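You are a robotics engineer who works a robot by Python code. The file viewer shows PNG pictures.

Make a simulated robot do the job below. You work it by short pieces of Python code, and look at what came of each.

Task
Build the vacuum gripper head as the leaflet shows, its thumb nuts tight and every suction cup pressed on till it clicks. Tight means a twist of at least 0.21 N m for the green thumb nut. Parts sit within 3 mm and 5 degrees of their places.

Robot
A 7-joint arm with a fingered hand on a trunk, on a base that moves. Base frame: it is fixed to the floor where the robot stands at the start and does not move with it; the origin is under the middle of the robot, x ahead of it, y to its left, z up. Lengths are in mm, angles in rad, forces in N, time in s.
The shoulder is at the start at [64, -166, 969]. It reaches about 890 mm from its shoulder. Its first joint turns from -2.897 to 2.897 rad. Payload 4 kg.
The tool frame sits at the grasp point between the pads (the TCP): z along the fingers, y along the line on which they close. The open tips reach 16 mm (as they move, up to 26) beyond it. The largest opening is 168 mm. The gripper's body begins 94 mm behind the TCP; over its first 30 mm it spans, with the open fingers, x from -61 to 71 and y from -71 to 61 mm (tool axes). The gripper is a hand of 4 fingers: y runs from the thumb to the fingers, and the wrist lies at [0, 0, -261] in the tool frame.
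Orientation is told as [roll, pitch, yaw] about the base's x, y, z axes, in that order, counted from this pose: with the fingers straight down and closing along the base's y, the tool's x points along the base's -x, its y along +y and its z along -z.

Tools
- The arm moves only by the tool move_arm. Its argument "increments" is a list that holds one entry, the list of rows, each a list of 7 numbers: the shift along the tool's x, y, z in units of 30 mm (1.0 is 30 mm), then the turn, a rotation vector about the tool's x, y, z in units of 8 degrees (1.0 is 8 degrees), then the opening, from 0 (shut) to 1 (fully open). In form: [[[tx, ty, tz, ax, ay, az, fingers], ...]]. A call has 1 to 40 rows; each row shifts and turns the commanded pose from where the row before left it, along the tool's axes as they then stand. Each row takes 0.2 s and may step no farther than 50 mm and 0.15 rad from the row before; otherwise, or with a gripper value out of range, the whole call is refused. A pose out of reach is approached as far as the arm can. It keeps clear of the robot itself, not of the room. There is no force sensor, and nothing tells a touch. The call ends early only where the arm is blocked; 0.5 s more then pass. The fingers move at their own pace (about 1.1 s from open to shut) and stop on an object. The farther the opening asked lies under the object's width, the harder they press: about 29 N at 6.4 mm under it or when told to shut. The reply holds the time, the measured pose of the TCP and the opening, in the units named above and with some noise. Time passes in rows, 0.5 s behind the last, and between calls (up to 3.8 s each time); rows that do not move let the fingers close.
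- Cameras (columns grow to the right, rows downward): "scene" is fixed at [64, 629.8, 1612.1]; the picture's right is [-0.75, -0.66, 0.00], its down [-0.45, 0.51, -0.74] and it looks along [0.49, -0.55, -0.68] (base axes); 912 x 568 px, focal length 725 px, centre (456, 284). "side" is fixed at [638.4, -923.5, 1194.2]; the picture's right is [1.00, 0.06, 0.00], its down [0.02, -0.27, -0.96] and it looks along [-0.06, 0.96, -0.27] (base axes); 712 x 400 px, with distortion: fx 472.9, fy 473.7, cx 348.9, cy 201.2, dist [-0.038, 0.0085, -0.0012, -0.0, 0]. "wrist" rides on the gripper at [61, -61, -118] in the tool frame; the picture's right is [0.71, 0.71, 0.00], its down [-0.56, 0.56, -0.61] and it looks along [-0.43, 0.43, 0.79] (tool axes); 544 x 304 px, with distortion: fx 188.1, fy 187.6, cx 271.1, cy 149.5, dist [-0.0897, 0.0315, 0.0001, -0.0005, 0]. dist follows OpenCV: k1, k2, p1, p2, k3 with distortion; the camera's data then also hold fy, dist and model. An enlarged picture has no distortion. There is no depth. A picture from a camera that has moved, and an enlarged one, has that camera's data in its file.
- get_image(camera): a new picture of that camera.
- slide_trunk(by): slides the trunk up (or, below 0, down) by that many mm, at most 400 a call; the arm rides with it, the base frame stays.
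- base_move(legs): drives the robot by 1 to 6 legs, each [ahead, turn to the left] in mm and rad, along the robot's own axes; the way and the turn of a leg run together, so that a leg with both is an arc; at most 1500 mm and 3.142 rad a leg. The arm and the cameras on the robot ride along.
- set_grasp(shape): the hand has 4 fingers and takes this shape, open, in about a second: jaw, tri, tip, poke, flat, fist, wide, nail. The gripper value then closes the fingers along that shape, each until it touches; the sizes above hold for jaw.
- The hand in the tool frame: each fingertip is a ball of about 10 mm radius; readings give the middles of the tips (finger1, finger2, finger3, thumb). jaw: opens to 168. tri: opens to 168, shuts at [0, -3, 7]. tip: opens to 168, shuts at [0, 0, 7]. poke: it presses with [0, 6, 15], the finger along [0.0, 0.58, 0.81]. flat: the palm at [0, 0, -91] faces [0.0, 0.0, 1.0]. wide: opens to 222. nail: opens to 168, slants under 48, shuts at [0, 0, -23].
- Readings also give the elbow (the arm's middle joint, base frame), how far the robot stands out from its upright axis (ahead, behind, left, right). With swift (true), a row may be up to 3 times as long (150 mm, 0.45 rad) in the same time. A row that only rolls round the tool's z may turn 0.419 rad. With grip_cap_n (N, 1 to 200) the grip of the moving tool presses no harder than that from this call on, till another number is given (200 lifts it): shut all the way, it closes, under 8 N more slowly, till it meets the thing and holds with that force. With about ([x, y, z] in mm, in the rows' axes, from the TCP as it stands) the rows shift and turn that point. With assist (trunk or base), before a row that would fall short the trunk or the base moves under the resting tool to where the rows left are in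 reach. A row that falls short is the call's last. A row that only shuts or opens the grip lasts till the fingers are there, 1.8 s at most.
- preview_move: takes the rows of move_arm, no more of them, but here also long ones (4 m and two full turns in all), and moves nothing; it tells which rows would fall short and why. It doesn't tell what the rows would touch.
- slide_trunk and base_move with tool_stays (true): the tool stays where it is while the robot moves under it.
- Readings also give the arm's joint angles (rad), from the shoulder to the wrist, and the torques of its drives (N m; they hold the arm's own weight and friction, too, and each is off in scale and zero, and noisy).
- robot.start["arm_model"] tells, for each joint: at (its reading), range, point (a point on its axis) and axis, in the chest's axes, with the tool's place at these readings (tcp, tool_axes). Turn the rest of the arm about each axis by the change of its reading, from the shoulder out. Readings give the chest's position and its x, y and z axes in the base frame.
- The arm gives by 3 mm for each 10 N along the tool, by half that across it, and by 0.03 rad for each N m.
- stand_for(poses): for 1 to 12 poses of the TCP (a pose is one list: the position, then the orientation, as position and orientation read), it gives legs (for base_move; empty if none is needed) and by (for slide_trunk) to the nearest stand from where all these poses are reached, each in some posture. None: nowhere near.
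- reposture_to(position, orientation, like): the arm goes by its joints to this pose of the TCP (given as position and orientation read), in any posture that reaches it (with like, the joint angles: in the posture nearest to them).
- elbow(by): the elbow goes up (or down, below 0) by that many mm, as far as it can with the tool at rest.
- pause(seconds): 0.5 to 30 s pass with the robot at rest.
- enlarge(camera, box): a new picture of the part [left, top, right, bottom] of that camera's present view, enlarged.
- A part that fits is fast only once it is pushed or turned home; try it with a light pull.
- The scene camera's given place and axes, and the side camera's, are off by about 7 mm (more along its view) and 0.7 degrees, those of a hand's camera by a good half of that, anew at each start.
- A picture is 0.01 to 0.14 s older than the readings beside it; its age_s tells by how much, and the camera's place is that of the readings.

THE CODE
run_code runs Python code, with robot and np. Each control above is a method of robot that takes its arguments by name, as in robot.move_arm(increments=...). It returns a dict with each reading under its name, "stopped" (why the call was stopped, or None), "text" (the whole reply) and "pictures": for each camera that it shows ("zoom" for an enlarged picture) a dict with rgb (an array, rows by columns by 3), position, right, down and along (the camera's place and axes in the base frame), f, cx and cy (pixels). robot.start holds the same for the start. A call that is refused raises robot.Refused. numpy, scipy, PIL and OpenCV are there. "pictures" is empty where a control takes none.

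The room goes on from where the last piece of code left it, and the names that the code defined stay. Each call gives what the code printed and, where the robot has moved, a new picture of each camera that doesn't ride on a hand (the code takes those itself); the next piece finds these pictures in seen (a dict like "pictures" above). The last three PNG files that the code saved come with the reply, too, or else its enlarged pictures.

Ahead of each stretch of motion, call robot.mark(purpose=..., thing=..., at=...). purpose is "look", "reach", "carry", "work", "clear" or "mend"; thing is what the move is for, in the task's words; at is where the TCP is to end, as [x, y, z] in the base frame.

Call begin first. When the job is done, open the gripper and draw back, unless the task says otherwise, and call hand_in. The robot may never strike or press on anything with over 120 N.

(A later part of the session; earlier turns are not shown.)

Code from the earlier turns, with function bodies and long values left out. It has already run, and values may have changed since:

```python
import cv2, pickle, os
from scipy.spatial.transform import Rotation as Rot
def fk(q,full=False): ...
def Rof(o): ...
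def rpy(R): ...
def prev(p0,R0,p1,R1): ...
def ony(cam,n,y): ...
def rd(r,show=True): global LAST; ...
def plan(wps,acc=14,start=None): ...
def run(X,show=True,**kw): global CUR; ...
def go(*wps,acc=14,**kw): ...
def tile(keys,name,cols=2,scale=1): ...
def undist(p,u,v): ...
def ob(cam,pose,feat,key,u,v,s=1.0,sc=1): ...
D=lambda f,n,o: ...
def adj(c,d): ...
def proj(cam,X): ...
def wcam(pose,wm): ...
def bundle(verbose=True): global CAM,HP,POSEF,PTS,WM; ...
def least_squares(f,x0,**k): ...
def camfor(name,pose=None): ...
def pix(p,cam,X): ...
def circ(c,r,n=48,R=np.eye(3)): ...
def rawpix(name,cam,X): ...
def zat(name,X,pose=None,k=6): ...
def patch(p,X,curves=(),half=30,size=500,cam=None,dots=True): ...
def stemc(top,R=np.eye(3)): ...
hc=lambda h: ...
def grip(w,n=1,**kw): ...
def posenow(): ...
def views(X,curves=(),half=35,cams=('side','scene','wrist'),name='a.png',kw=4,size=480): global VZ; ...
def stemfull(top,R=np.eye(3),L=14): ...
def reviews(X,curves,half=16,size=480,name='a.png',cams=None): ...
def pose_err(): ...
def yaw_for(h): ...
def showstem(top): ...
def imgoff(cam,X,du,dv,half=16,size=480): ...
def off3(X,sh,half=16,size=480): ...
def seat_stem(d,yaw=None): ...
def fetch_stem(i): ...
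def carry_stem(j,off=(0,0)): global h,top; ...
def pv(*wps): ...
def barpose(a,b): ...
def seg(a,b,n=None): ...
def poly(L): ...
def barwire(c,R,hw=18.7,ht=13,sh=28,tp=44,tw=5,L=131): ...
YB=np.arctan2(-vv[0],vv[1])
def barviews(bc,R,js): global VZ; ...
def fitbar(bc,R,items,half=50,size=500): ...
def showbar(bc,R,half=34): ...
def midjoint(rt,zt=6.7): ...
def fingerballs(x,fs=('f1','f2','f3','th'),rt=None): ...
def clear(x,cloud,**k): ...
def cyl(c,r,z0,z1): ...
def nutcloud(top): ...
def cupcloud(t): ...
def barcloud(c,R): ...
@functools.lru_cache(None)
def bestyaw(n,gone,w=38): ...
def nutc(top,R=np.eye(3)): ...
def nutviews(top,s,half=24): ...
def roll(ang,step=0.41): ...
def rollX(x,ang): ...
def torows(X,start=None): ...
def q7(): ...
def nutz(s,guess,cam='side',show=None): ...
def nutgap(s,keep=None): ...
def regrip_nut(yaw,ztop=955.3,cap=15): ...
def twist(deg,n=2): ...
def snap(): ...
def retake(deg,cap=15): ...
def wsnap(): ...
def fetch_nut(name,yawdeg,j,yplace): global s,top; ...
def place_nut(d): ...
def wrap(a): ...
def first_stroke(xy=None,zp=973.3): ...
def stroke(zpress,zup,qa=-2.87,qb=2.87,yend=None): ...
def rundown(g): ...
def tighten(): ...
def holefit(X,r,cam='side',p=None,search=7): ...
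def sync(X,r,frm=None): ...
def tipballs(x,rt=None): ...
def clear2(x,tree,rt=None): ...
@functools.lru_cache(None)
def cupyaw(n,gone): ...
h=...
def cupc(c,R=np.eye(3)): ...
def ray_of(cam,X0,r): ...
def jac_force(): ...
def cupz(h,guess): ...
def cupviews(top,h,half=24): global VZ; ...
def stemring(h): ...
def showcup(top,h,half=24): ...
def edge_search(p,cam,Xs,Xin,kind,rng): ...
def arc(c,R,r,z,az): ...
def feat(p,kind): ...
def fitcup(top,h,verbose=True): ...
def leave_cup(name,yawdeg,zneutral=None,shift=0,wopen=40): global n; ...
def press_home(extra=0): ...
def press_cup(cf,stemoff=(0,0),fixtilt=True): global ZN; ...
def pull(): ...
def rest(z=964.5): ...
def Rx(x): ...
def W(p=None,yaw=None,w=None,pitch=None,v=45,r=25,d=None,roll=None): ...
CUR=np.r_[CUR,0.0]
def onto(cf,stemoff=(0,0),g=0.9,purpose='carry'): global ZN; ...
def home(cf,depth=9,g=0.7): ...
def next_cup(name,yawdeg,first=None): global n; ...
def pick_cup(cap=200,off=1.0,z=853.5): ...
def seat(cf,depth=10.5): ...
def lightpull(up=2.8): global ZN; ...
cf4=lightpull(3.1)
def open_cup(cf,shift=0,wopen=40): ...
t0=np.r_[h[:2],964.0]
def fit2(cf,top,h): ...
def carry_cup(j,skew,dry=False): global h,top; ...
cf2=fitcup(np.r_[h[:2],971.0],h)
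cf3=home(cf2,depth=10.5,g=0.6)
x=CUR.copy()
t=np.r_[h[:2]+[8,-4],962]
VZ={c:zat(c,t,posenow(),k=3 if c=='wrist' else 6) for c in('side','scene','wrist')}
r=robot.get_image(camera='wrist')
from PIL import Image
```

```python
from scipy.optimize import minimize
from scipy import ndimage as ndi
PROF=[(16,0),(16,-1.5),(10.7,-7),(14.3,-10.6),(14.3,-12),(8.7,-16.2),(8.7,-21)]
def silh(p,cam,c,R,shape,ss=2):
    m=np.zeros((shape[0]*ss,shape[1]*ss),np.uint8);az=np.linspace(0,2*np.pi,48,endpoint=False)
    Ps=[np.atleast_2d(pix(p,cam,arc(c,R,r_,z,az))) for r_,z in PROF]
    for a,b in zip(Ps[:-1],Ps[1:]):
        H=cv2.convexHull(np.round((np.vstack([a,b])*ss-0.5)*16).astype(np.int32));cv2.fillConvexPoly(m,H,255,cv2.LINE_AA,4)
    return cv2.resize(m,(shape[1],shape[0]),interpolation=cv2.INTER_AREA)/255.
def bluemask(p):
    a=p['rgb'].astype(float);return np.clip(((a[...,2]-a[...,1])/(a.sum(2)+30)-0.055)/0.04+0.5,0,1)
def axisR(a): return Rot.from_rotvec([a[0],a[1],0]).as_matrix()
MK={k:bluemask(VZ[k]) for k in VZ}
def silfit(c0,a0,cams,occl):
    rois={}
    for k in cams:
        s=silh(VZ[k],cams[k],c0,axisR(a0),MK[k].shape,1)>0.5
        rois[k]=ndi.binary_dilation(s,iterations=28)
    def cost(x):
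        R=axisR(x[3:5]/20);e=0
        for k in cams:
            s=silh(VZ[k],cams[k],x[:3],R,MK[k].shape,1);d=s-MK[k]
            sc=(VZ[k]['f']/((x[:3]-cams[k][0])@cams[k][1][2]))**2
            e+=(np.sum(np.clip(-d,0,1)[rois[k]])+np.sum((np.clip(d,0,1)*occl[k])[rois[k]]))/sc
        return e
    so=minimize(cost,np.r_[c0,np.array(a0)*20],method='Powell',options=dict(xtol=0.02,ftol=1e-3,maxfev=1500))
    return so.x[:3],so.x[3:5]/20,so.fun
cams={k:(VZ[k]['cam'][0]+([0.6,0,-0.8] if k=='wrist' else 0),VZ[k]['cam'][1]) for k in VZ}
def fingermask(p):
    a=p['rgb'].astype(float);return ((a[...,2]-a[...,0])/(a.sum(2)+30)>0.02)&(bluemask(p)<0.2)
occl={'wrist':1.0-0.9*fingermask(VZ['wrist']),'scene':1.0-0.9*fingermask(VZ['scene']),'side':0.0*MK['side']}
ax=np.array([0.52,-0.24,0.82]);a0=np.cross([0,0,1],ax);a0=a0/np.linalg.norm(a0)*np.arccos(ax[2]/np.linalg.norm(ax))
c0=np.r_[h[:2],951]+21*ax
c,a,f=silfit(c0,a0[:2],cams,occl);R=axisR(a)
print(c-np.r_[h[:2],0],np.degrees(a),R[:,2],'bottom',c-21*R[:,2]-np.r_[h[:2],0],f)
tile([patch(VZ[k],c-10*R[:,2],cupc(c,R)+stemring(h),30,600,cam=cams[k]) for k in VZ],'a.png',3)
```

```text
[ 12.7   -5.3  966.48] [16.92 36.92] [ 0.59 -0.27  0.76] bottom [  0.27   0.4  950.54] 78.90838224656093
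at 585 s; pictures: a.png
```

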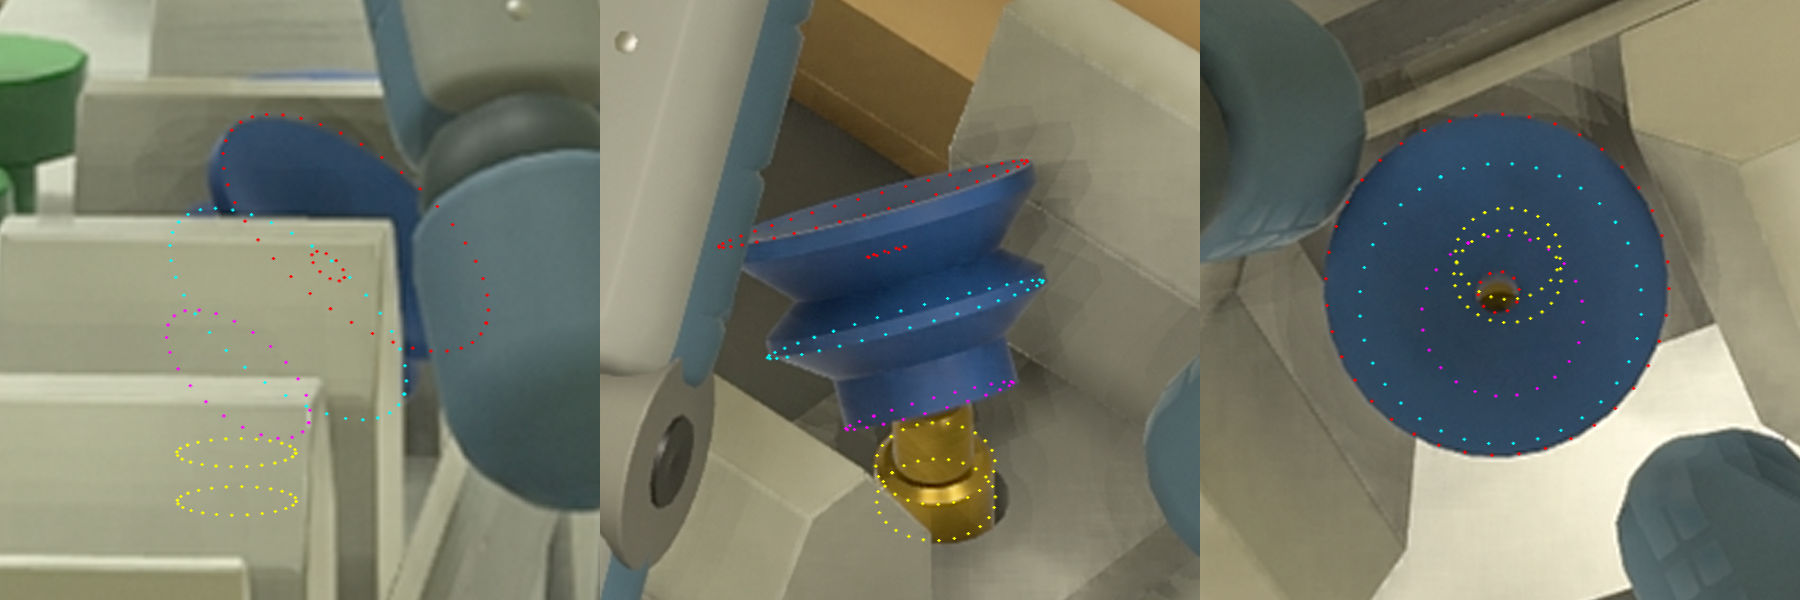

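```python
HO=np.r_[h[:2],0]
def cupdist(B,c,R):
    "distance of point B to the cup's profile, and the normal"
    q=R.T@(B-c);r=np.hypot(q[0],q[1]);P=np.array([(0,-5)]+PROF+[(0,-21)],float);best=(1e9,None,None)
    for a,b in zip(P[:-1],P[1:]):
        t=np.clip((np.array([r,q[2]])-a)@(b-a)/((b-a)@(b-a)),0,1);s=a+t*(b-a);d=np.hypot(r-s[0],q[2]-s[1])
        if d<best[0]: best=(d,s,R@np.r_[q[:2]/r*s[0],s[1]]+c)
    return best
def tips_of(x,off=np.zeros(3)):
    Rr=Rx(x);s=x[5]/2+10;return x[:3]+off+Rr@[0,s,7],x[:3]+off+Rr@[0,-s,7]
OFF=np.array([0.6,0,-0.8]);cc,RR=c.copy(),R.copy()
f2,th=tips_of(np.r_[CUR[:5],45.4,CUR[6]],OFF);print('finger',f2-HO,'thumb',th-HO,cupdist(th,cc,RR)[:2])
for az in (19.3,22,24,27):
  for el in (0,3,6,10,14):
    d=-np.array([np.cos(np.radians(az))*np.cos(np.radians(el)),np.sin(np.radians(az))*np.cos(np.radians(el)),-np.sin(np.radians(el))])
    for s in np.arange(65,30,-0.25):
        B=th+s*d;dd,pr,Q=cupdist(B,cc,RR)
        if dd<10: break
    Qt=cupdist(th,cc,RR)[2];L=(Qt-Q)/np.linalg.norm(Qt-Q)
    a2=np.degrees(np.arccos(L@(Q-B)/dd));at=np.degrees(np.arccos(-L@(Qt-th)/np.linalg.norm(Qt-th)))
    q=RR.T@(B-cc);qt=RR.T@(th-cc);phi=np.degrees(wrap(np.arctan2(q[1],q[0])-np.arctan2(qt[1],qt[0])-np.pi))
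    O=th+64.8*d-HO;print(az,el,'sep',s,'ball',np.round(B-HO,1),'touch',np.round(pr,1),'ballz in cup',round(q[2],1),'angles',round(a2),round(at),'off-diam',round(phi),'open ball',np.round(O,1))
```

```text
finger [-30.3  -10.64 957.5 ] thumb [ 31.46  10.85 957.5 ] (np.float64(10.33805727706877), array([16.  , -0.09]))
19.3 0 sep 50.0 ball [-15.7  -5.7 957.5] touch [  8.7 -21. ] ballz in cup -23.5 angles 27 41 off-diam -17 open ball [-29.7 -10.6 957.5]
19.3 3 sep 49.0 ball [-14.7  -5.3 960.1] touch [ 12.7 -13.2] ballz in cup -21.1 angles 30 26 off-diam -21 open ball [-29.6 -10.5 960.9]
19.3 6 sep 50.0 ball [-15.5  -5.6 962.7] touch [ 14.3 -12. ] ballz in cup -19.4 angles 29 24 off-diam -23 open ball [-29.4 -10.4 964.3]
19.3 10 sep 50.75 ball [-15.7  -5.7 966.3] touch [ 14.3 -12. ] ballz in cup -16.8 angles 15 25 off-diam -27 open ball [-28.8 -10.2 968.8]
19.3 14 sep 50.5 ball [-14.8  -5.3 969.7] touch [ 14.3 -12. ] ballz in cup -13.8 angles 19 26 off-diam -30 open ball [-27.9  -9.9 973.2]
22 0 sep 50.0 ball [-14.9  -7.9 957.5] touch [  8.7 -21. ] ballz in cup -22.4 angles 33 40 off-diam -10 open ball [-28.6 -13.4 957.5]
22 3 sep 50.0 ball [-14.8  -7.9 960.1] touch [ 13.7 -12.5] ballz in cup -20.4 angles 31 24 off-diam -14 open ball [-28.5 -13.4 960.9]
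22 6 sep 51.0 ball [-15.6  -8.1 962.8] touch [ 14.3 -12. ] ballz in cup -18.7 angles 22 23 off-diam -17 open ball [-28.3 -13.3 964.3]
22 10 sep 51.25 ball [-15.3  -8.1 966.4] touch [ 14.3 -12. ] ballz in cup -15.9 angles 10 24 off-diam -21 open ball [-27.7 -13.1 968.8]
22 14 sep 51.0 ball [-14.4  -7.7 969.8] touch [ 14.3 -12. ] ballz in cup -12.9 angles 21 25 off-diam -25 open ball [-26.8 -12.7 973.2]
24 0 sep 49.75 ball [-14.   -9.4 957.5] touch [  8.7 -21. ] ballz in cup -21.5 angles 38 40 off-diam -6 open ball [-27.7 -15.5 957.5]
24 3 sep 50.5 ball [-14.6  -9.7 960.1] touch [ 14.3 -12. ] ballz in cup -19.8 angles 31 22 off-diam -10 open ball [-27.7 -15.5 960.9]
24 6 sep 51.5 ball [-15.3 -10.  962.9] touch [ 14.3 -12. ] ballz in cup -18.0 angles 17 22 off-diam -13 open ball [-27.4 -15.4 964.3]
24 10 sep 51.75 ball [-15.1  -9.9 966.5] touch [ 14.3 -12. ] ballz in cup -15.2 angles 9 23 off-diam -17 open ball [-26.8 -15.1 968.8]
24 14 sep 51.0 ball [-13.7  -9.3 969.8] touch [ 14.3 -12. ] ballz in cup -12.0 angles 24 24 off-diam -21 open ball [-26.  -14.7 973.2]
27 0 sep 50.25 ball [-13.3 -12.  957.5] touch [ 13.7 -12.5] ballz in cup -20.4 angles 30 23 off-diam 1 open ball [-26.3 -18.6 957.5]
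27 3 sep 51.25 ball [-14.1 -12.4 960.2] touch [ 14.3 -12. ] ballz in cup -18.7 angles 22 22 off-diam -3 open ball [-26.2 -18.5 960.9]
27 6 sep 52.0 ball [-14.6 -12.6 962.9] touch [ 14.3 -12. ] ballz in cup -16.9 angles 8 22 off-diam -7 open ball [-26.  -18.4 964.3]
27 10 sep 52.0 ball [-14.2 -12.4 966.5] touch [ 14.3 -12. ] ballz in cup -13.9 angles 12 22 off-diam -11 open ball [-25.4 -18.1 968.8]
27 14 sep 51.25 ball [-12.8 -11.7 969.9] touch [ 14.3 -10.8] ballz in cup -10.8 angles 21 21 off-diam -16 open ball [-24.6 -17.7 973.2]
at 585 s; pictures: none, as the robot has not moved
```

```python
TH=tips_of(CUR)[1];Y0=CUR[3]
def about_thumb(w,az,el,TH):
    a=np.radians(az);Rt=Rot.from_rotvec(np.radians(el)*np.array([-np.sin(a),np.cos(a),0])).as_matrix()@Rot.from_euler('z',a+np.pi/2).as_matrix()
    e=Rot.from_matrix(Rt).as_euler('XYZ');x=np.array([0,0,0,e[2],e[1],w,e[0]]);x[:3]=TH-tips_of(x)[1];return x
print(about_thumb(46,np.degrees(Y0)-90,0,TH),CUR)
def look_cup(c0,R0,show=True):
    global VZ,MK,cams
    t=c0-8*R0[:,2];VZ={k:zat(k,t,posenow(),k=3 if k=='wrist' else 6) for k in('side','scene','wrist')}
    MK={k:bluemask(VZ[k]) for k in VZ};cams={k:(VZ[k]['cam'][0]+(OFF if k=='wrist' else 0),VZ[k]['cam'][1]) for k in VZ}
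    occl={'wrist':1.0-0.9*fingermask(VZ['wrist']),'scene':1.0-0.9*fingermask(VZ['scene']),'side':0.0*MK['side']}
    ax=R0[:,2];a0=np.cross([0,0,1],ax);a0=a0/max(np.linalg.norm(a0),1e-9)*np.arccos(ax[2])
    c,a,f=silfit(c0,a0[:2],cams,occl);R=axisR(a)
    print('cup',c-HO,'tilt',np.degrees(a),round(np.degrees(np.linalg.norm(a)),1),'bottom',c-21*R[:,2]-HO,round(f),'err',pose_err(),LAST['width'],LAST['fingertips'])
    tile([patch(VZ[k],c-10*R[:,2],cupc(c,R)+stemring(h),36,600,cam=cams[k]) for k in VZ],'a.png',3);return c,R
az0=np.degrees(Y0)-90;dd=np.array([-0.71,-0.62,0.34])
X=[about_thumb(46-3.35*i,az0+(24-az0)*i/2,8*i/2,TH+dd*0.15*i) for i in (1,2)]
robot.mark(purpose='mend',thing='suction cup',at=list(X[-1][:3]))
run(X,show=False,grip_cap_n=6);cc,RR=look_cup(cc,RR)
```

```text
[551.82 114.14 965.3    1.91   0.    46.    -0.  ] [551.82 114.14 965.3    1.91   0.    46.     0.  ]
cup [ 11.4   -5.76 967.49] tilt [16.94 32.4 ] 36.6 bottom [  0.31   0.03 950.62] 74 err [ 0.66  0.24 -1.06] 41.5 [[124.8, -0.1, -12.9], [-0.1, 28.5, 6.1], [-123.8, -0.2, -14.0], [-0.2, -29.3, 6.3]]
at 586 s; pictures: scene, side, a.png
```

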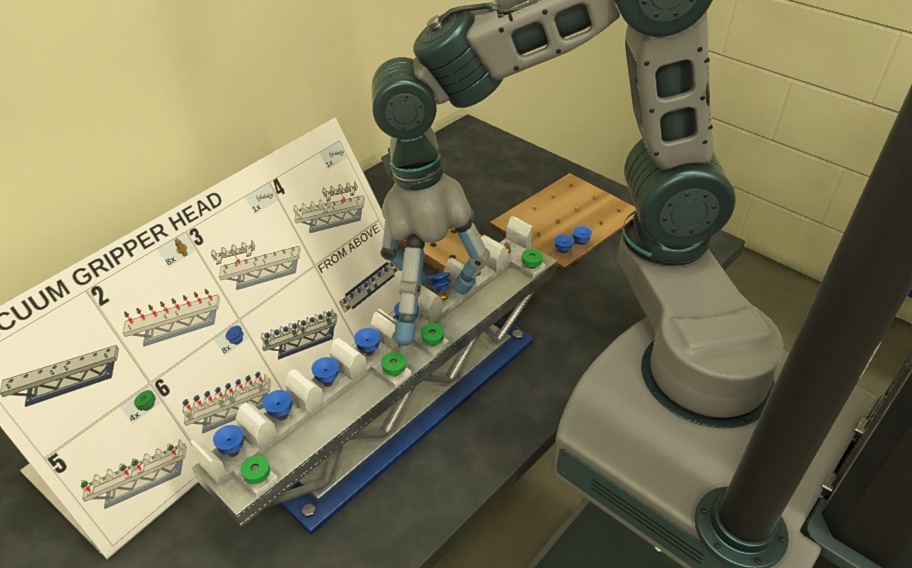

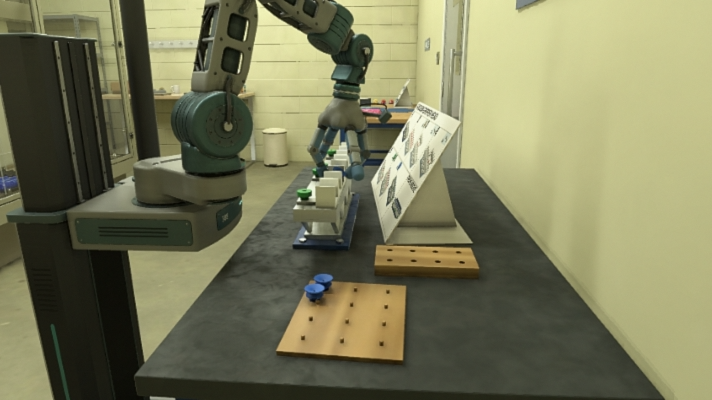

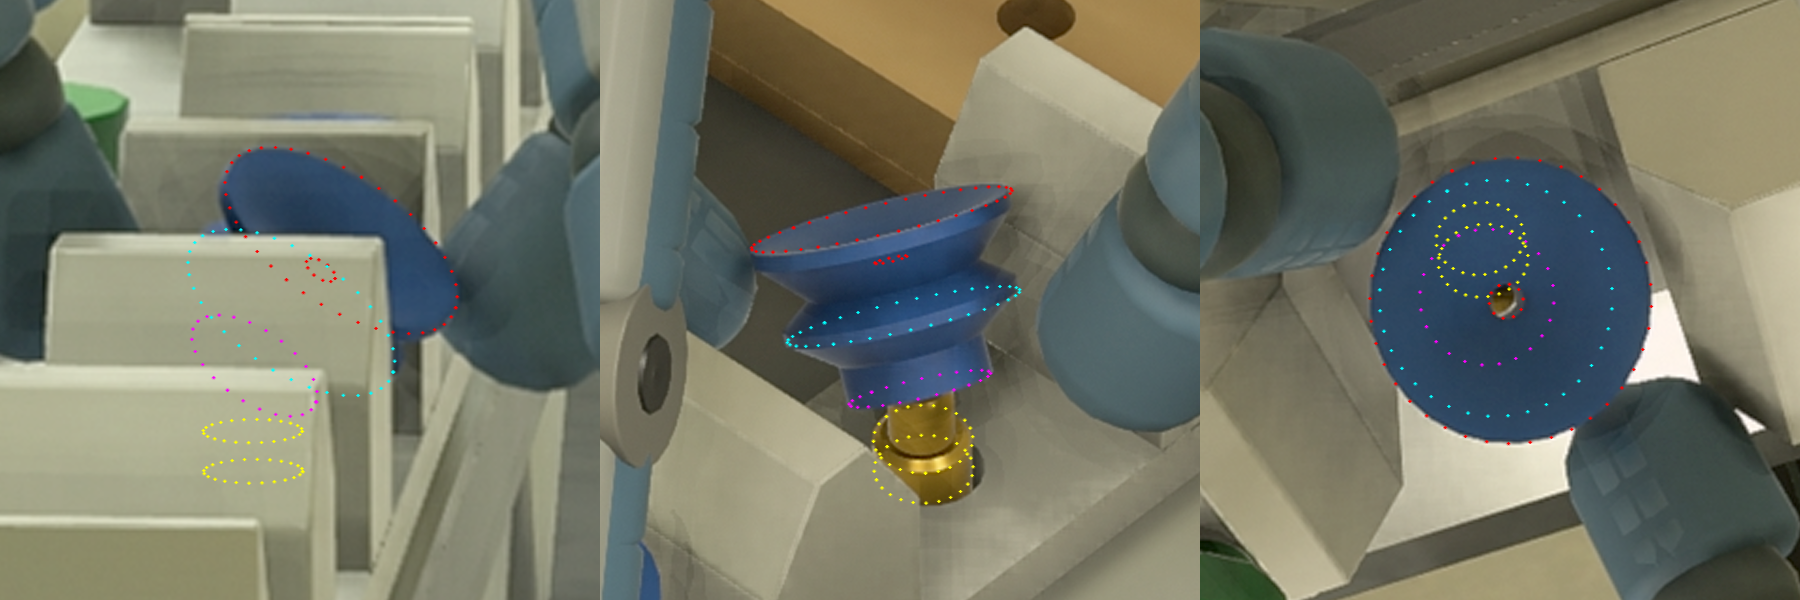

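```python
def lift_step(ddeg,push=0.3,tang=0.0,rows=3,dry=False,d0=None):
    th=tips_of(CUR,OFF)[1];dd,pr,Q=cupdist(th,cc,RR);P=cc-21*RR[:,2]
    w=np.cross(RR[:,2],[0,0,1]);w/=np.linalg.norm(w);X=[]
    if d0 is None: d0=dd
    for i in range(1,rows+1):
        Rs=Rot.from_rotvec(w*np.radians(ddeg)*i/rows).as_matrix();c2=P+Rs@(cc-P);R2=Rs@RR
        B=th+(P+Rs@(Q-P)-Q);nn=(th-Q)/dd;tg=np.cross(R2[:,2],nn);tg/=np.linalg.norm(tg);B=B-tg*tang*i/rows
        d2,p2,Q2=cupdist(B,c2,R2);B=Q2+(B-Q2)/d2*(d0-push*i/rows)
        x=CUR.copy();x[:3]+=B-th;X.append(x)
    f2=tips_of(X[-1],OFF)[0];print('thumb dist now',round(dd,2),pr,'thumb',th-HO,'->',B-HO,'in cup',R2.T@(B-c2),'finger',f2-HO,round(cupdist(f2,c2,R2)[0],1))
    if not dry:
        robot.mark(purpose='mend',thing='suction cup',at=list(X[-1][:3]));run(X,show=False)
lift_step(9,push=0.6,tang=1.0)
cc,RR=look_cup(cc,RR)
```

```text
thumb dist now 11.81 [16.  -1.5] thumb [ 31.54  10.76 957.6 ] -> [ 29.81  10.51 960.12] in cup [23.47 13.63 -2.73] finger [-23.83 -13.37 968.37] 17.4
cup [ 11.22  -5.52 967.78] tilt [16.22 31.43] 35.4 bottom [  0.41   0.06 950.65] 75 err [-0.32 -0.2  -0.67] 38.7 [[124.8, -0.1, -12.9], [0.2, 29.4, 7.5], [-123.8, -0.2, -14.0], [-0.4, -29.2, 7.4]]
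at 587 s; pictures: scene, side, a.png
```

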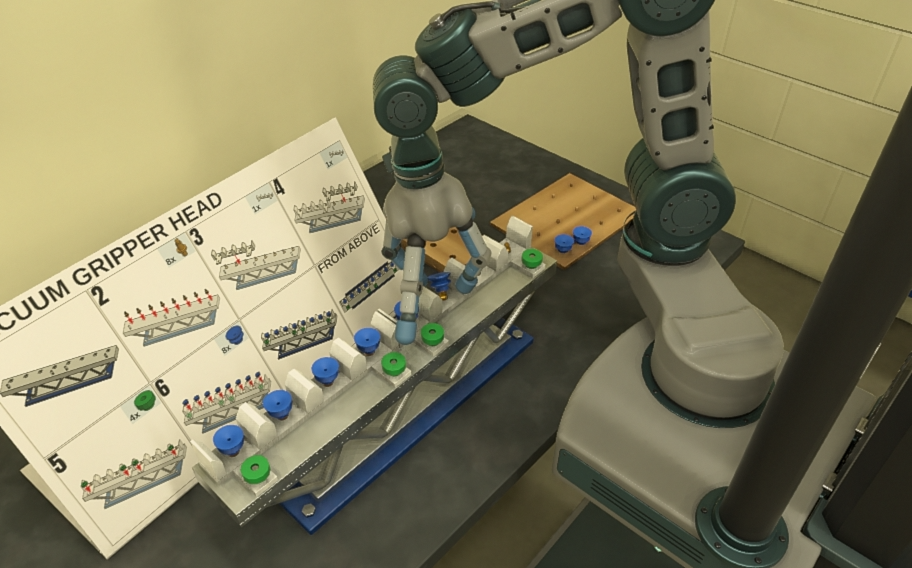

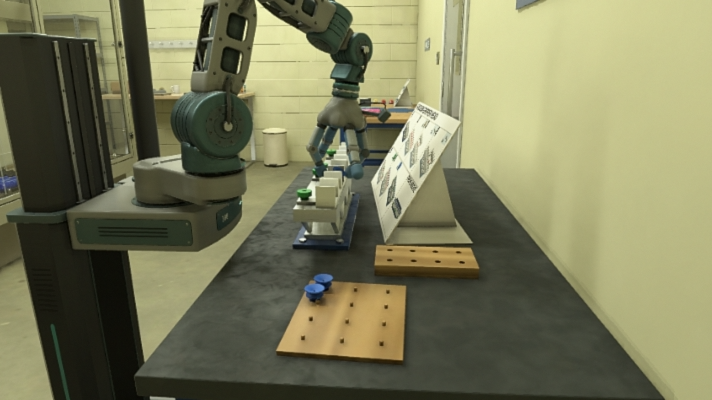

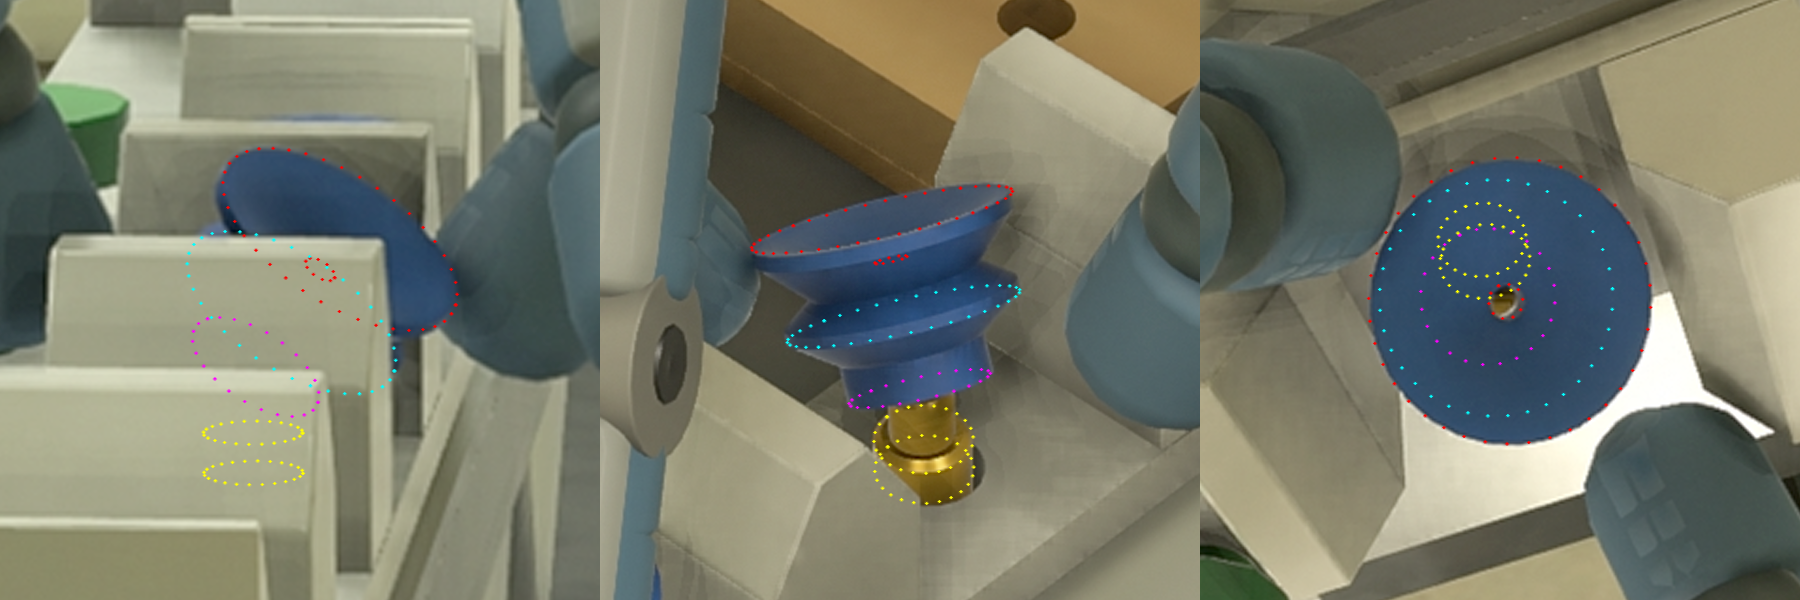

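```python
def state(p,az,el,w):
    a=np.radians(az);Rt=Rot.from_rotvec(np.radians(el)*np.array([-np.sin(a),np.cos(a),0])).as_matrix()@Rot.from_euler('z',a+np.pi/2).as_matrix()
    e=Rot.from_matrix(Rt).as_euler('XYZ');return np.array([p[0],p[1],p[2],e[2],e[1],w,e[0]])
RBm=Rot.from_euler('z',YB).as_matrix()
def blockdist(B):
    q=RBm.T@(B-HO);best=1e9
    for k in range(-3,6):
        y=abs(q[1]-(k*66.97+33.5));hw=9 if q[2]<960 else 9-(min(q[2],973.5)-960)*0.35
        best=min(best,np.linalg.norm([max(abs(q[0])-18.5,0),max(y-hw,0),max(q[2]-973.5,0)]))
    return min(best,np.linalg.norm([max(abs(q[0])-20,0),max(q[2]-939,0)]))
def fingerpts(x,off,parked=(124,-13)):
    Rr=Rx(x);s=x[5]/2+10;P={}
    for nm,sg in (('f2',1),('th',-1)): P[nm]=[x[:3]+off+Rr@[0,sg*(s+0.6*t),7-0.8*t] for t in (0,8,16,26)]
    for nm,sg in (('f1',1),('f3',-1)): P[nm]=[x[:3]+off+Rr@[sg*(parked[0]-0.55*t),0,parked[1]-0.83*t] for t in (0,12,24)]
    return P
nax=RR[:,2];AZ=np.degrees(np.arctan2(nax[1],nax[0]));EL=np.degrees(np.arccos(nax[2]));print(AZ,EL)
OFF=np.array([0.2,0,-0.8])
pT=cc-0.0*nax-OFF;p0=CUR[:3].copy();AZT=-28
ts=np.linspace(0,1,15)[1:];sm=lambda t:t*t*(3-2*t)
def Xs_():
    X=[]
    for i,t in enumerate(ts):
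        u=sm(t);w=min(48,39.3+4.35*(i+1));X.append(state(p0+(pT-p0)*min(1,u*1.3),24+(AZT-24)*u,8+(EL-8)*u,w))
    return X
X=Xs_()
for x in X:
    P=fingerpts(x,OFF);print(np.round(x[:3]-HO,1),'cup',[round(min(cupdist(b,cc,RR)[0] for b in P[k]),1) for k in('f2','th')],'blocks',{k:round(min(blockdist(b) for b in P[k]),1) for k in P},'z',round(P['f3'][0][2]))
x=X[-1].copy();x[5]=22;P=fingerpts(x,OFF,(97,5));print('closed',{k:round(min(blockdist(b) for b in P[k]),1) for k in P})
print(robot.preview_move(increments=[torows(X)])['text'])
```

```text
-27.30271872471558 35.37118358452602
[  3.4  -1.1 971.9] cup [np.float64(21.0), np.float64(11.4)] blocks {'f2': np.float64(15.0), 'th': np.float64(18.2), 'f1': np.float64(40.7), 'f3': np.float64(30.6)} z 984
[  3.8  -1.4 971.7] cup [np.float64(23.1), np.float64(13.5)] blocks {'f2': np.float64(16.4), 'th': np.float64(20.5), 'f1': np.float64(37.8), 'f3': np.float64(26.7)} z 984
[  4.5  -1.7 971.5] cup [np.float64(22.9), np.float64(13.5)] blocks {'f2': np.float64(17.9), 'th': np.float64(22.7), 'f1': np.float64(33.6), 'f3': np.float64(21.5)} z 983
[  5.3  -2.2 971.1] cup [np.float64(22.6), np.float64(13.7)] blocks {'f2': np.float64(19.8), 'th': np.float64(23.0), 'f1': np.float64(29.0), 'f3': np.float64(17.5)} z 983
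[  6.2  -2.7 970.7] cup [np.float64(22.2), np.float64(14.1)] blocks {'f2': np.float64(22.1), 'th': np.float64(22.3), 'f1': np.float64(25.1), 'f3': np.float64(17.7)} z 982
[  7.2  -3.3 970.2] cup [np.float64(21.6), np.float64(14.8)] blocks {'f2': np.float64(24.6), 'th': np.float64(21.6), 'f1': np.float64(23.4), 'f3': np.float64(18.0)} z 982
[  8.3  -3.9 969.8] cup [np.float64(20.8), np.float64(15.8)] blocks {'f2': np.float64(26.8), 'th': np.float64(20.7), 'f1': np.float64(23.6), 'f3': np.float64(17.2)} z 981
[  9.4  -4.6 969.3] cup [np.float64(20.1), np.float64(16.8)] blocks {'f2': np.float64(29.2), 'th': np.float64(19.7), 'f1': np.float64(23.5), 'f3': np.float64(18.2)} z 980
[ 10.4  -5.2 968.8] cup [np.float64(19.3), np.float64(18.0)] blocks {'f2': np.float64(28.0), 'th': np.float64(18.6), 'f1': np.float64(22.9), 'f3': np.float64(25.9)} z 980
[ 11.   -5.5 968.6] cup [np.float64(19.0), np.float64(18.6)] blocks {'f2': np.float64(25.8), 'th': np.float64(17.2), 'f1': np.float64(21.7), 'f3': np.float64(35.2)} z 979
[ 11.   -5.5 968.6] cup [np.float64(19.0), np.float64(18.7)] blocks {'f2': np.float64(24.0), 'th': np.float64(15.6), 'f1': np.float64(20.2), 'f3': np.float64(43.3)} z 979
[ 11.   -5.5 968.6] cup [np.float64(18.9), np.float64(18.7)] blocks {'f2': np.float64(22.8), 'th': np.float64(14.2), 'f1': np.float64(19.6), 'f3': np.float64(49.8)} z 979
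[ 11.   -5.5 968.6] cup [np.float64(18.8), np.float64(18.8)] blocks {'f2': np.float64(22.1), 'th': np.float64(13.3), 'f1': np.float64(20.1), 'f3': np.float64(54.0)} z 978
[ 11.   -5.5 968.6] cup [np.float64(18.8), np.float64(18.8)] blocks {'f2': np.float64(21.8), 'th': np.float64(12.9), 'f1': np.float64(20.5), 'f3': np.float64(55.5)} z 978
closed {'f2': np.float64(25.0), 'th': np.float64(11.3), 'f1': np.float64(11.6), 'f3': np.float64(35.3)}
every row is in reach
fingertips at the last pose, as now bent (base frame): [[511.0, -4.0, 978.0], [539.0, 122.0, 979.0], [628.0, 214.0, 978.0], [581.0, 99.0, 945.0]]
at 587 s; pictures: scene, side
```

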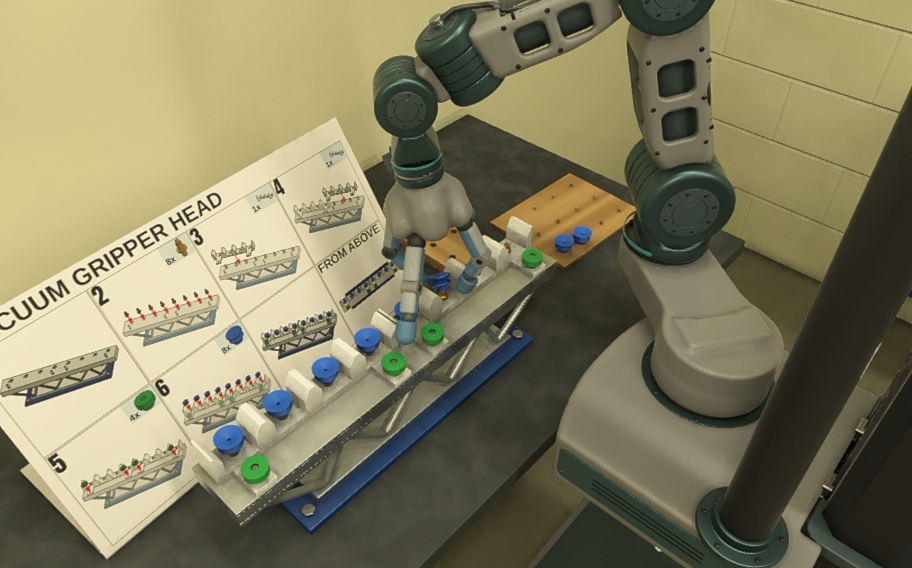

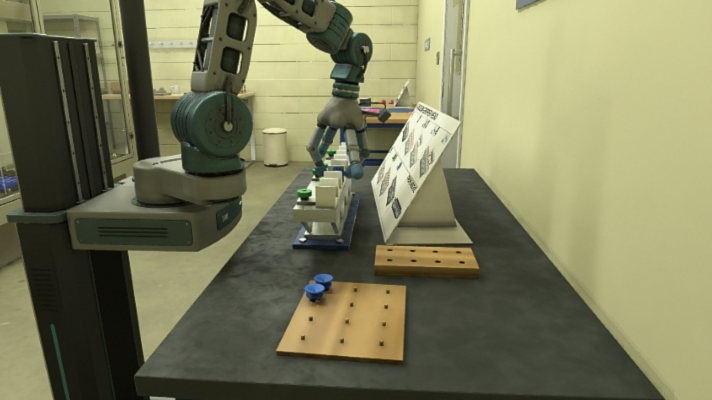

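```python
AZT=-26.5;ts=np.linspace(0,1,18)[1:];X=Xs_()
robot.mark(purpose='mend',thing='suction cup',at=list(X[-1][:3]))
run(X);OFF=pose_err()*0.7+OFF*0.3
cc,RR=look_cup(cc,RR)
```

```text
n 17 cmd [562.85 108.52 968.58   1.02   0.54  48.     0.31] err [-0.05  1.08 -0.48]
t 590.4 p [562.8, 109.6, 968.1] o [0.62, -0.001, 1.107] w 46.7 stop None 
  q [0.463, -0.616, 0.398, 1.93, -1.004, 1.159, -1.655] tq [0.18, 0.15, -11.14, -3.97, -1.07, 0.04, 0.04] 
  tips [[124.8, -0.1, -12.9], [-0.4, 33.0, 7.5], [-123.8, -0.2, -14.0], [-0.3, -33.2, 6.8]] chest [162.0, 0.1, 1098.3]
cup [ 10.9   -4.67 968.31] tilt [17.01 31.45] 35.8 bottom [  0.1    1.17 951.26] 170 err [-0.05  1.08 -0.48] 46.7 [[124.8, -0.1, -12.9], [-0.4, 33.0, 7.5], [-123.8, -0.2, -14.0], [-0.3, -33.2, 6.8]]
at 590 s; pictures: scene, side, a.png
```

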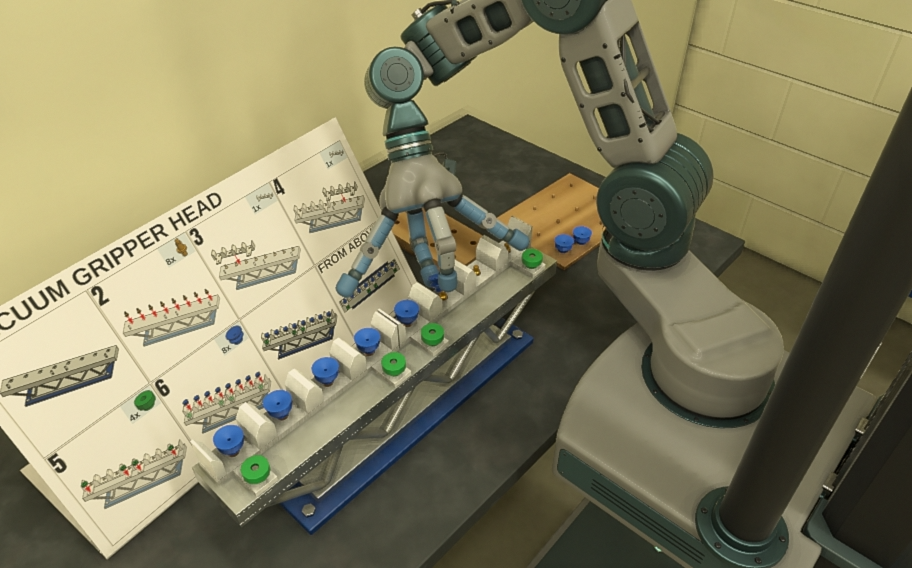

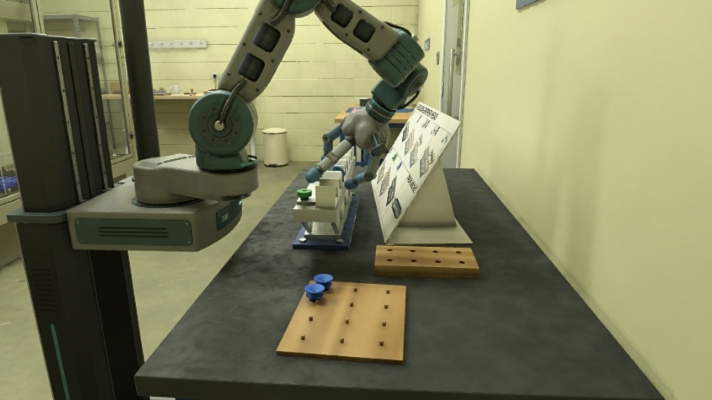

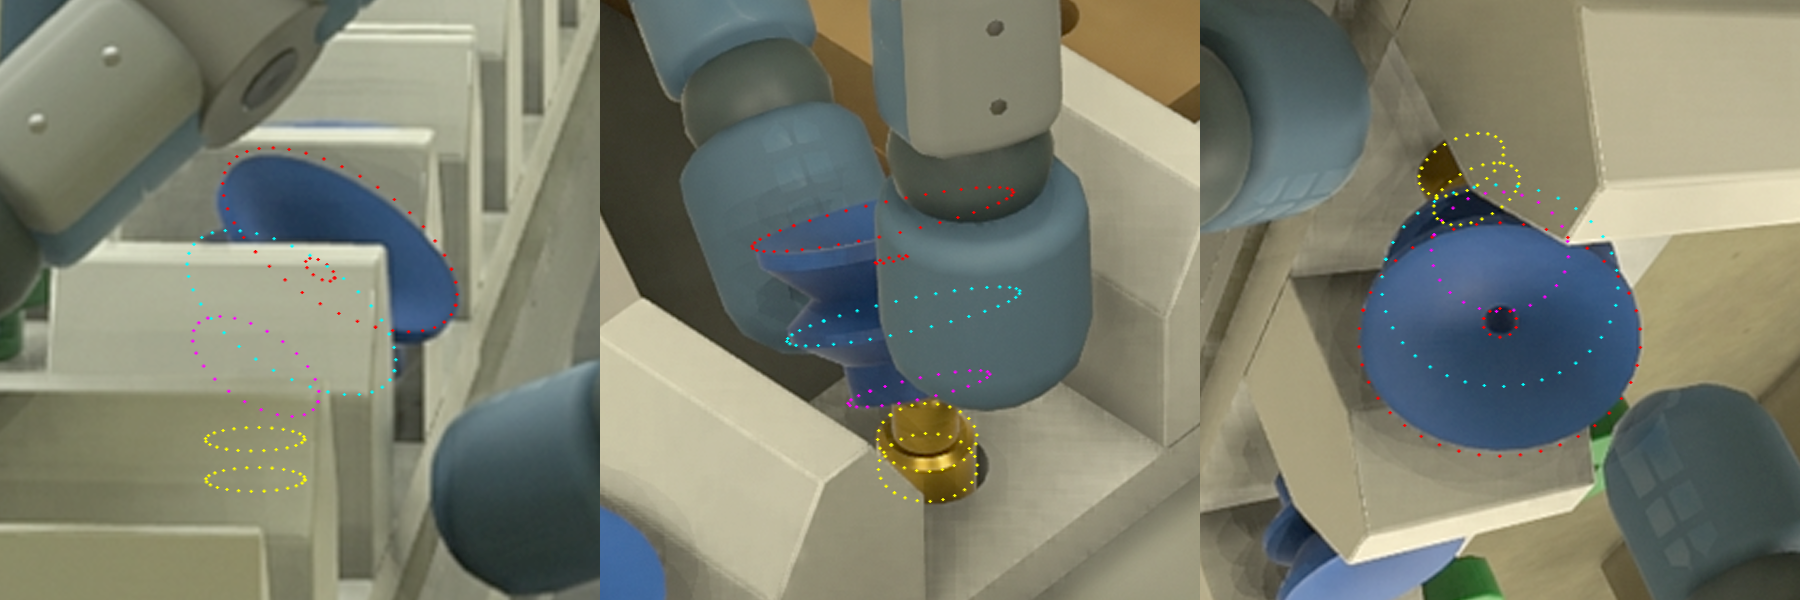

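```python
cc=HO+[11.3,-5.6,967.7];OFF=np.array([0.4,-0.1,-1.1])
x=CUR.copy();x[:3]-=0.7*Rx(x)[:,1];X=[]
for w in (40,32,0,0): y=x.copy();y[5]=w;X.append(y)
robot.mark(purpose='mend',thing='suction cup',at=list(x[:3]))
run(X,grip_cap_n=14);cc,RR=look_cup(cc,RR)
```

```text
n 4 cmd [563.37 108.27 968.17   1.02   0.54   0.     0.31] err [-0.87  0.63 -0.57]
t 592.7 p [562.5, 108.9, 967.6] o [0.619, 0.006, 1.098] w 32.6 stop None 
  q [0.461, -0.614, 0.394, 1.932, -1.002, 1.161, -1.646] tq [0.16, 0.65, -11.44, -5.22, -0.52, -0.18, -0.48] 
  tips [[104.6, -0.5, 0.9], [-0.1, 21.4, 5.3], [-104.0, -0.6, 1.6], [-0.7, -22.6, 5.4]] chest [160.1, 1.6, 1098.4]
cup [ 12.48  -6.23 967.47] tilt [27.79 32.28] 42.6 bottom [  1.71   3.05 952.01] 180 err [-0.87  0.63 -0.57] 32.6 [[104.6, -0.5, 0.9], [-0.1, 21.4, 5.3], [-104.0, -0.6, 1.6], [-0.7, -22.6, 5.4]]
at 593 s; pictures: scene, side, a.png
```

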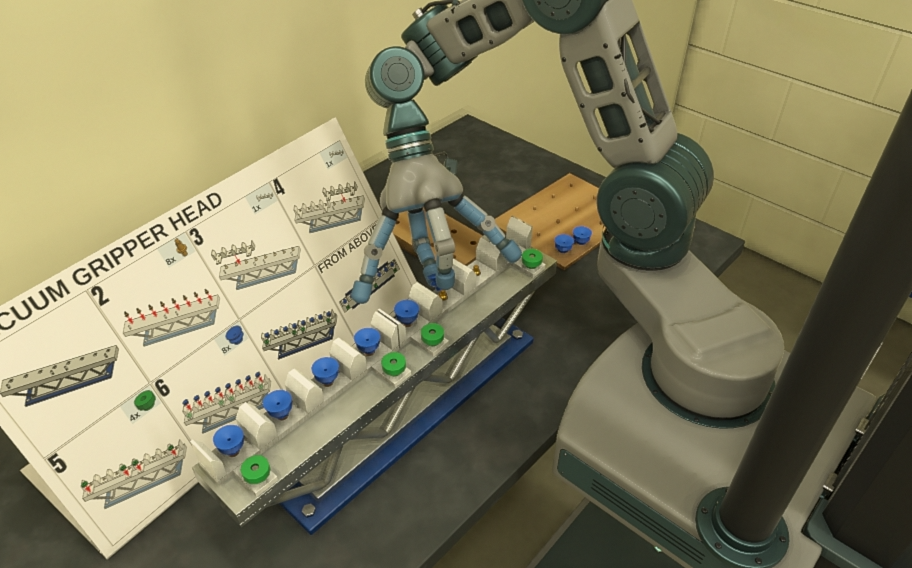

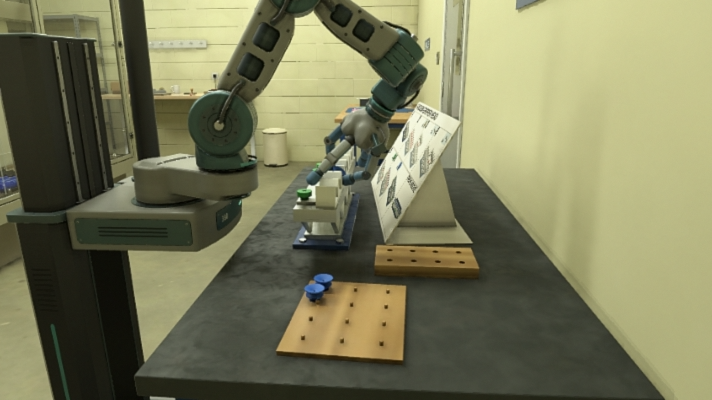

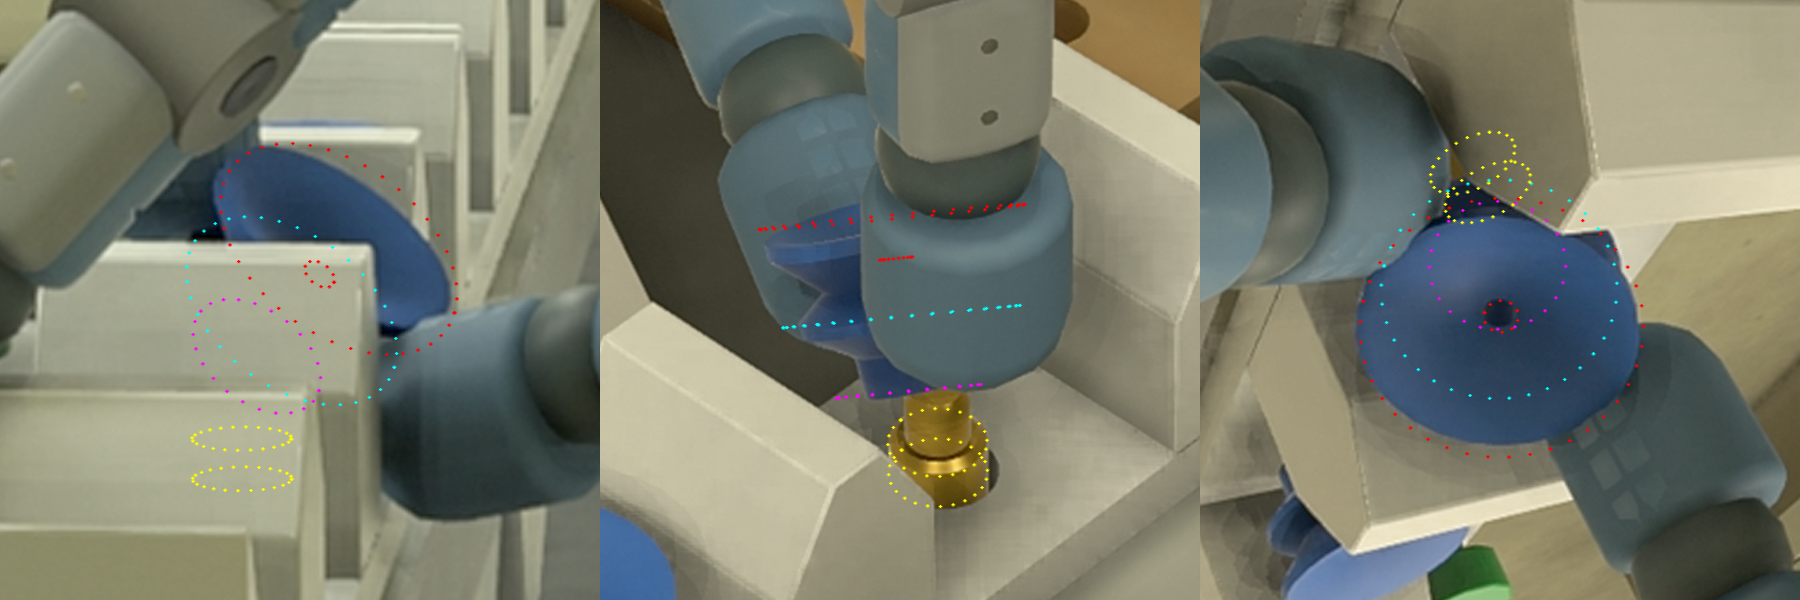

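```python
n0=-Rx(CUR)[:,2];P0=CUR[:3]-20.5*n0;P1=np.r_[h[:2]-OFF[:2]-0.7*np.array([-0.91,0.41]),957.5];X=[]
for t in np.linspace(0,1,13)[1:]:
    u=sm(t);x=state([0,0,0],-26.5+3*u,EL*(1-u),0);P=P0+(P1-P0)*np.array([u,u,min(1,sm(min(1,1.6*t)))]);x[:3]=P-20.5*Rx(x)[:,2];X.append(x)
print(robot.preview_move(increments=[torows(X)])['text'])
robot.mark(purpose='mend',thing='suction cup',at=list(X[-1][:3]))
run(X,grip_cap_n=200);cf=rest(977.5)
```

```text
every row is in reach
fingertips at the last pose, as now bent (base frame): [[510.0, 17.0, 976.0], [533.0, 122.0, 972.0], [594.0, 209.0, 975.0], [572.0, 105.0, 972.0]]
n 12 cmd [552.08 113.85 978.     1.16   0.     0.    -0.  ] err [ 0.02 -0.35 -1.2 ]
t 595.5 p [552.1, 113.5, 976.8] o [-0.003, 0.005, 1.155] w 32.6 stop None 
  q [0.457, -1.26, -0.127, 2.274, 0.009, 1.0, -1.93] tq [-0.38, -0.43, -6.59, -5.57, 0.03, 0.07, 0.02] 
  tips [[97.5, -0.1, 5.0], [0.0, 19.8, 4.9], [-98.2, 0.3, 5.4], [-0.6, -21.1, 3.8]] chest [160.7, 0.3, 1098.4]
cup [ 0.7  -0.15  2.34] tilt deg [-1.06  0.32] hand [-0.18  0.13 -1.15] bottom-stem [ 0.59 -0.54] med 0.27 ['scene', 'wrist'] [('side', 'b', 0, 2), ('side', 'l', 0, 15), ('scene', 'b', 0, 10), ('scene', 'b', -12, 11), ('wrist', 'b', 0, 18), ('wrist', 'b', -12, 18), ('wrist', 'y', 8, 17)]
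  top 979.84 cupz (980.46, 0.33, -90) err [ 0.02 -0.35 -1.2 ] [-0.38, -0.43, -6.59, -5.57, 0.03, 0.07, 0.02] [0.0, 19.8, 4.9] [-0.6, -21.1, 3.8]
at 596 s; pictures: scene, side, a.png
```

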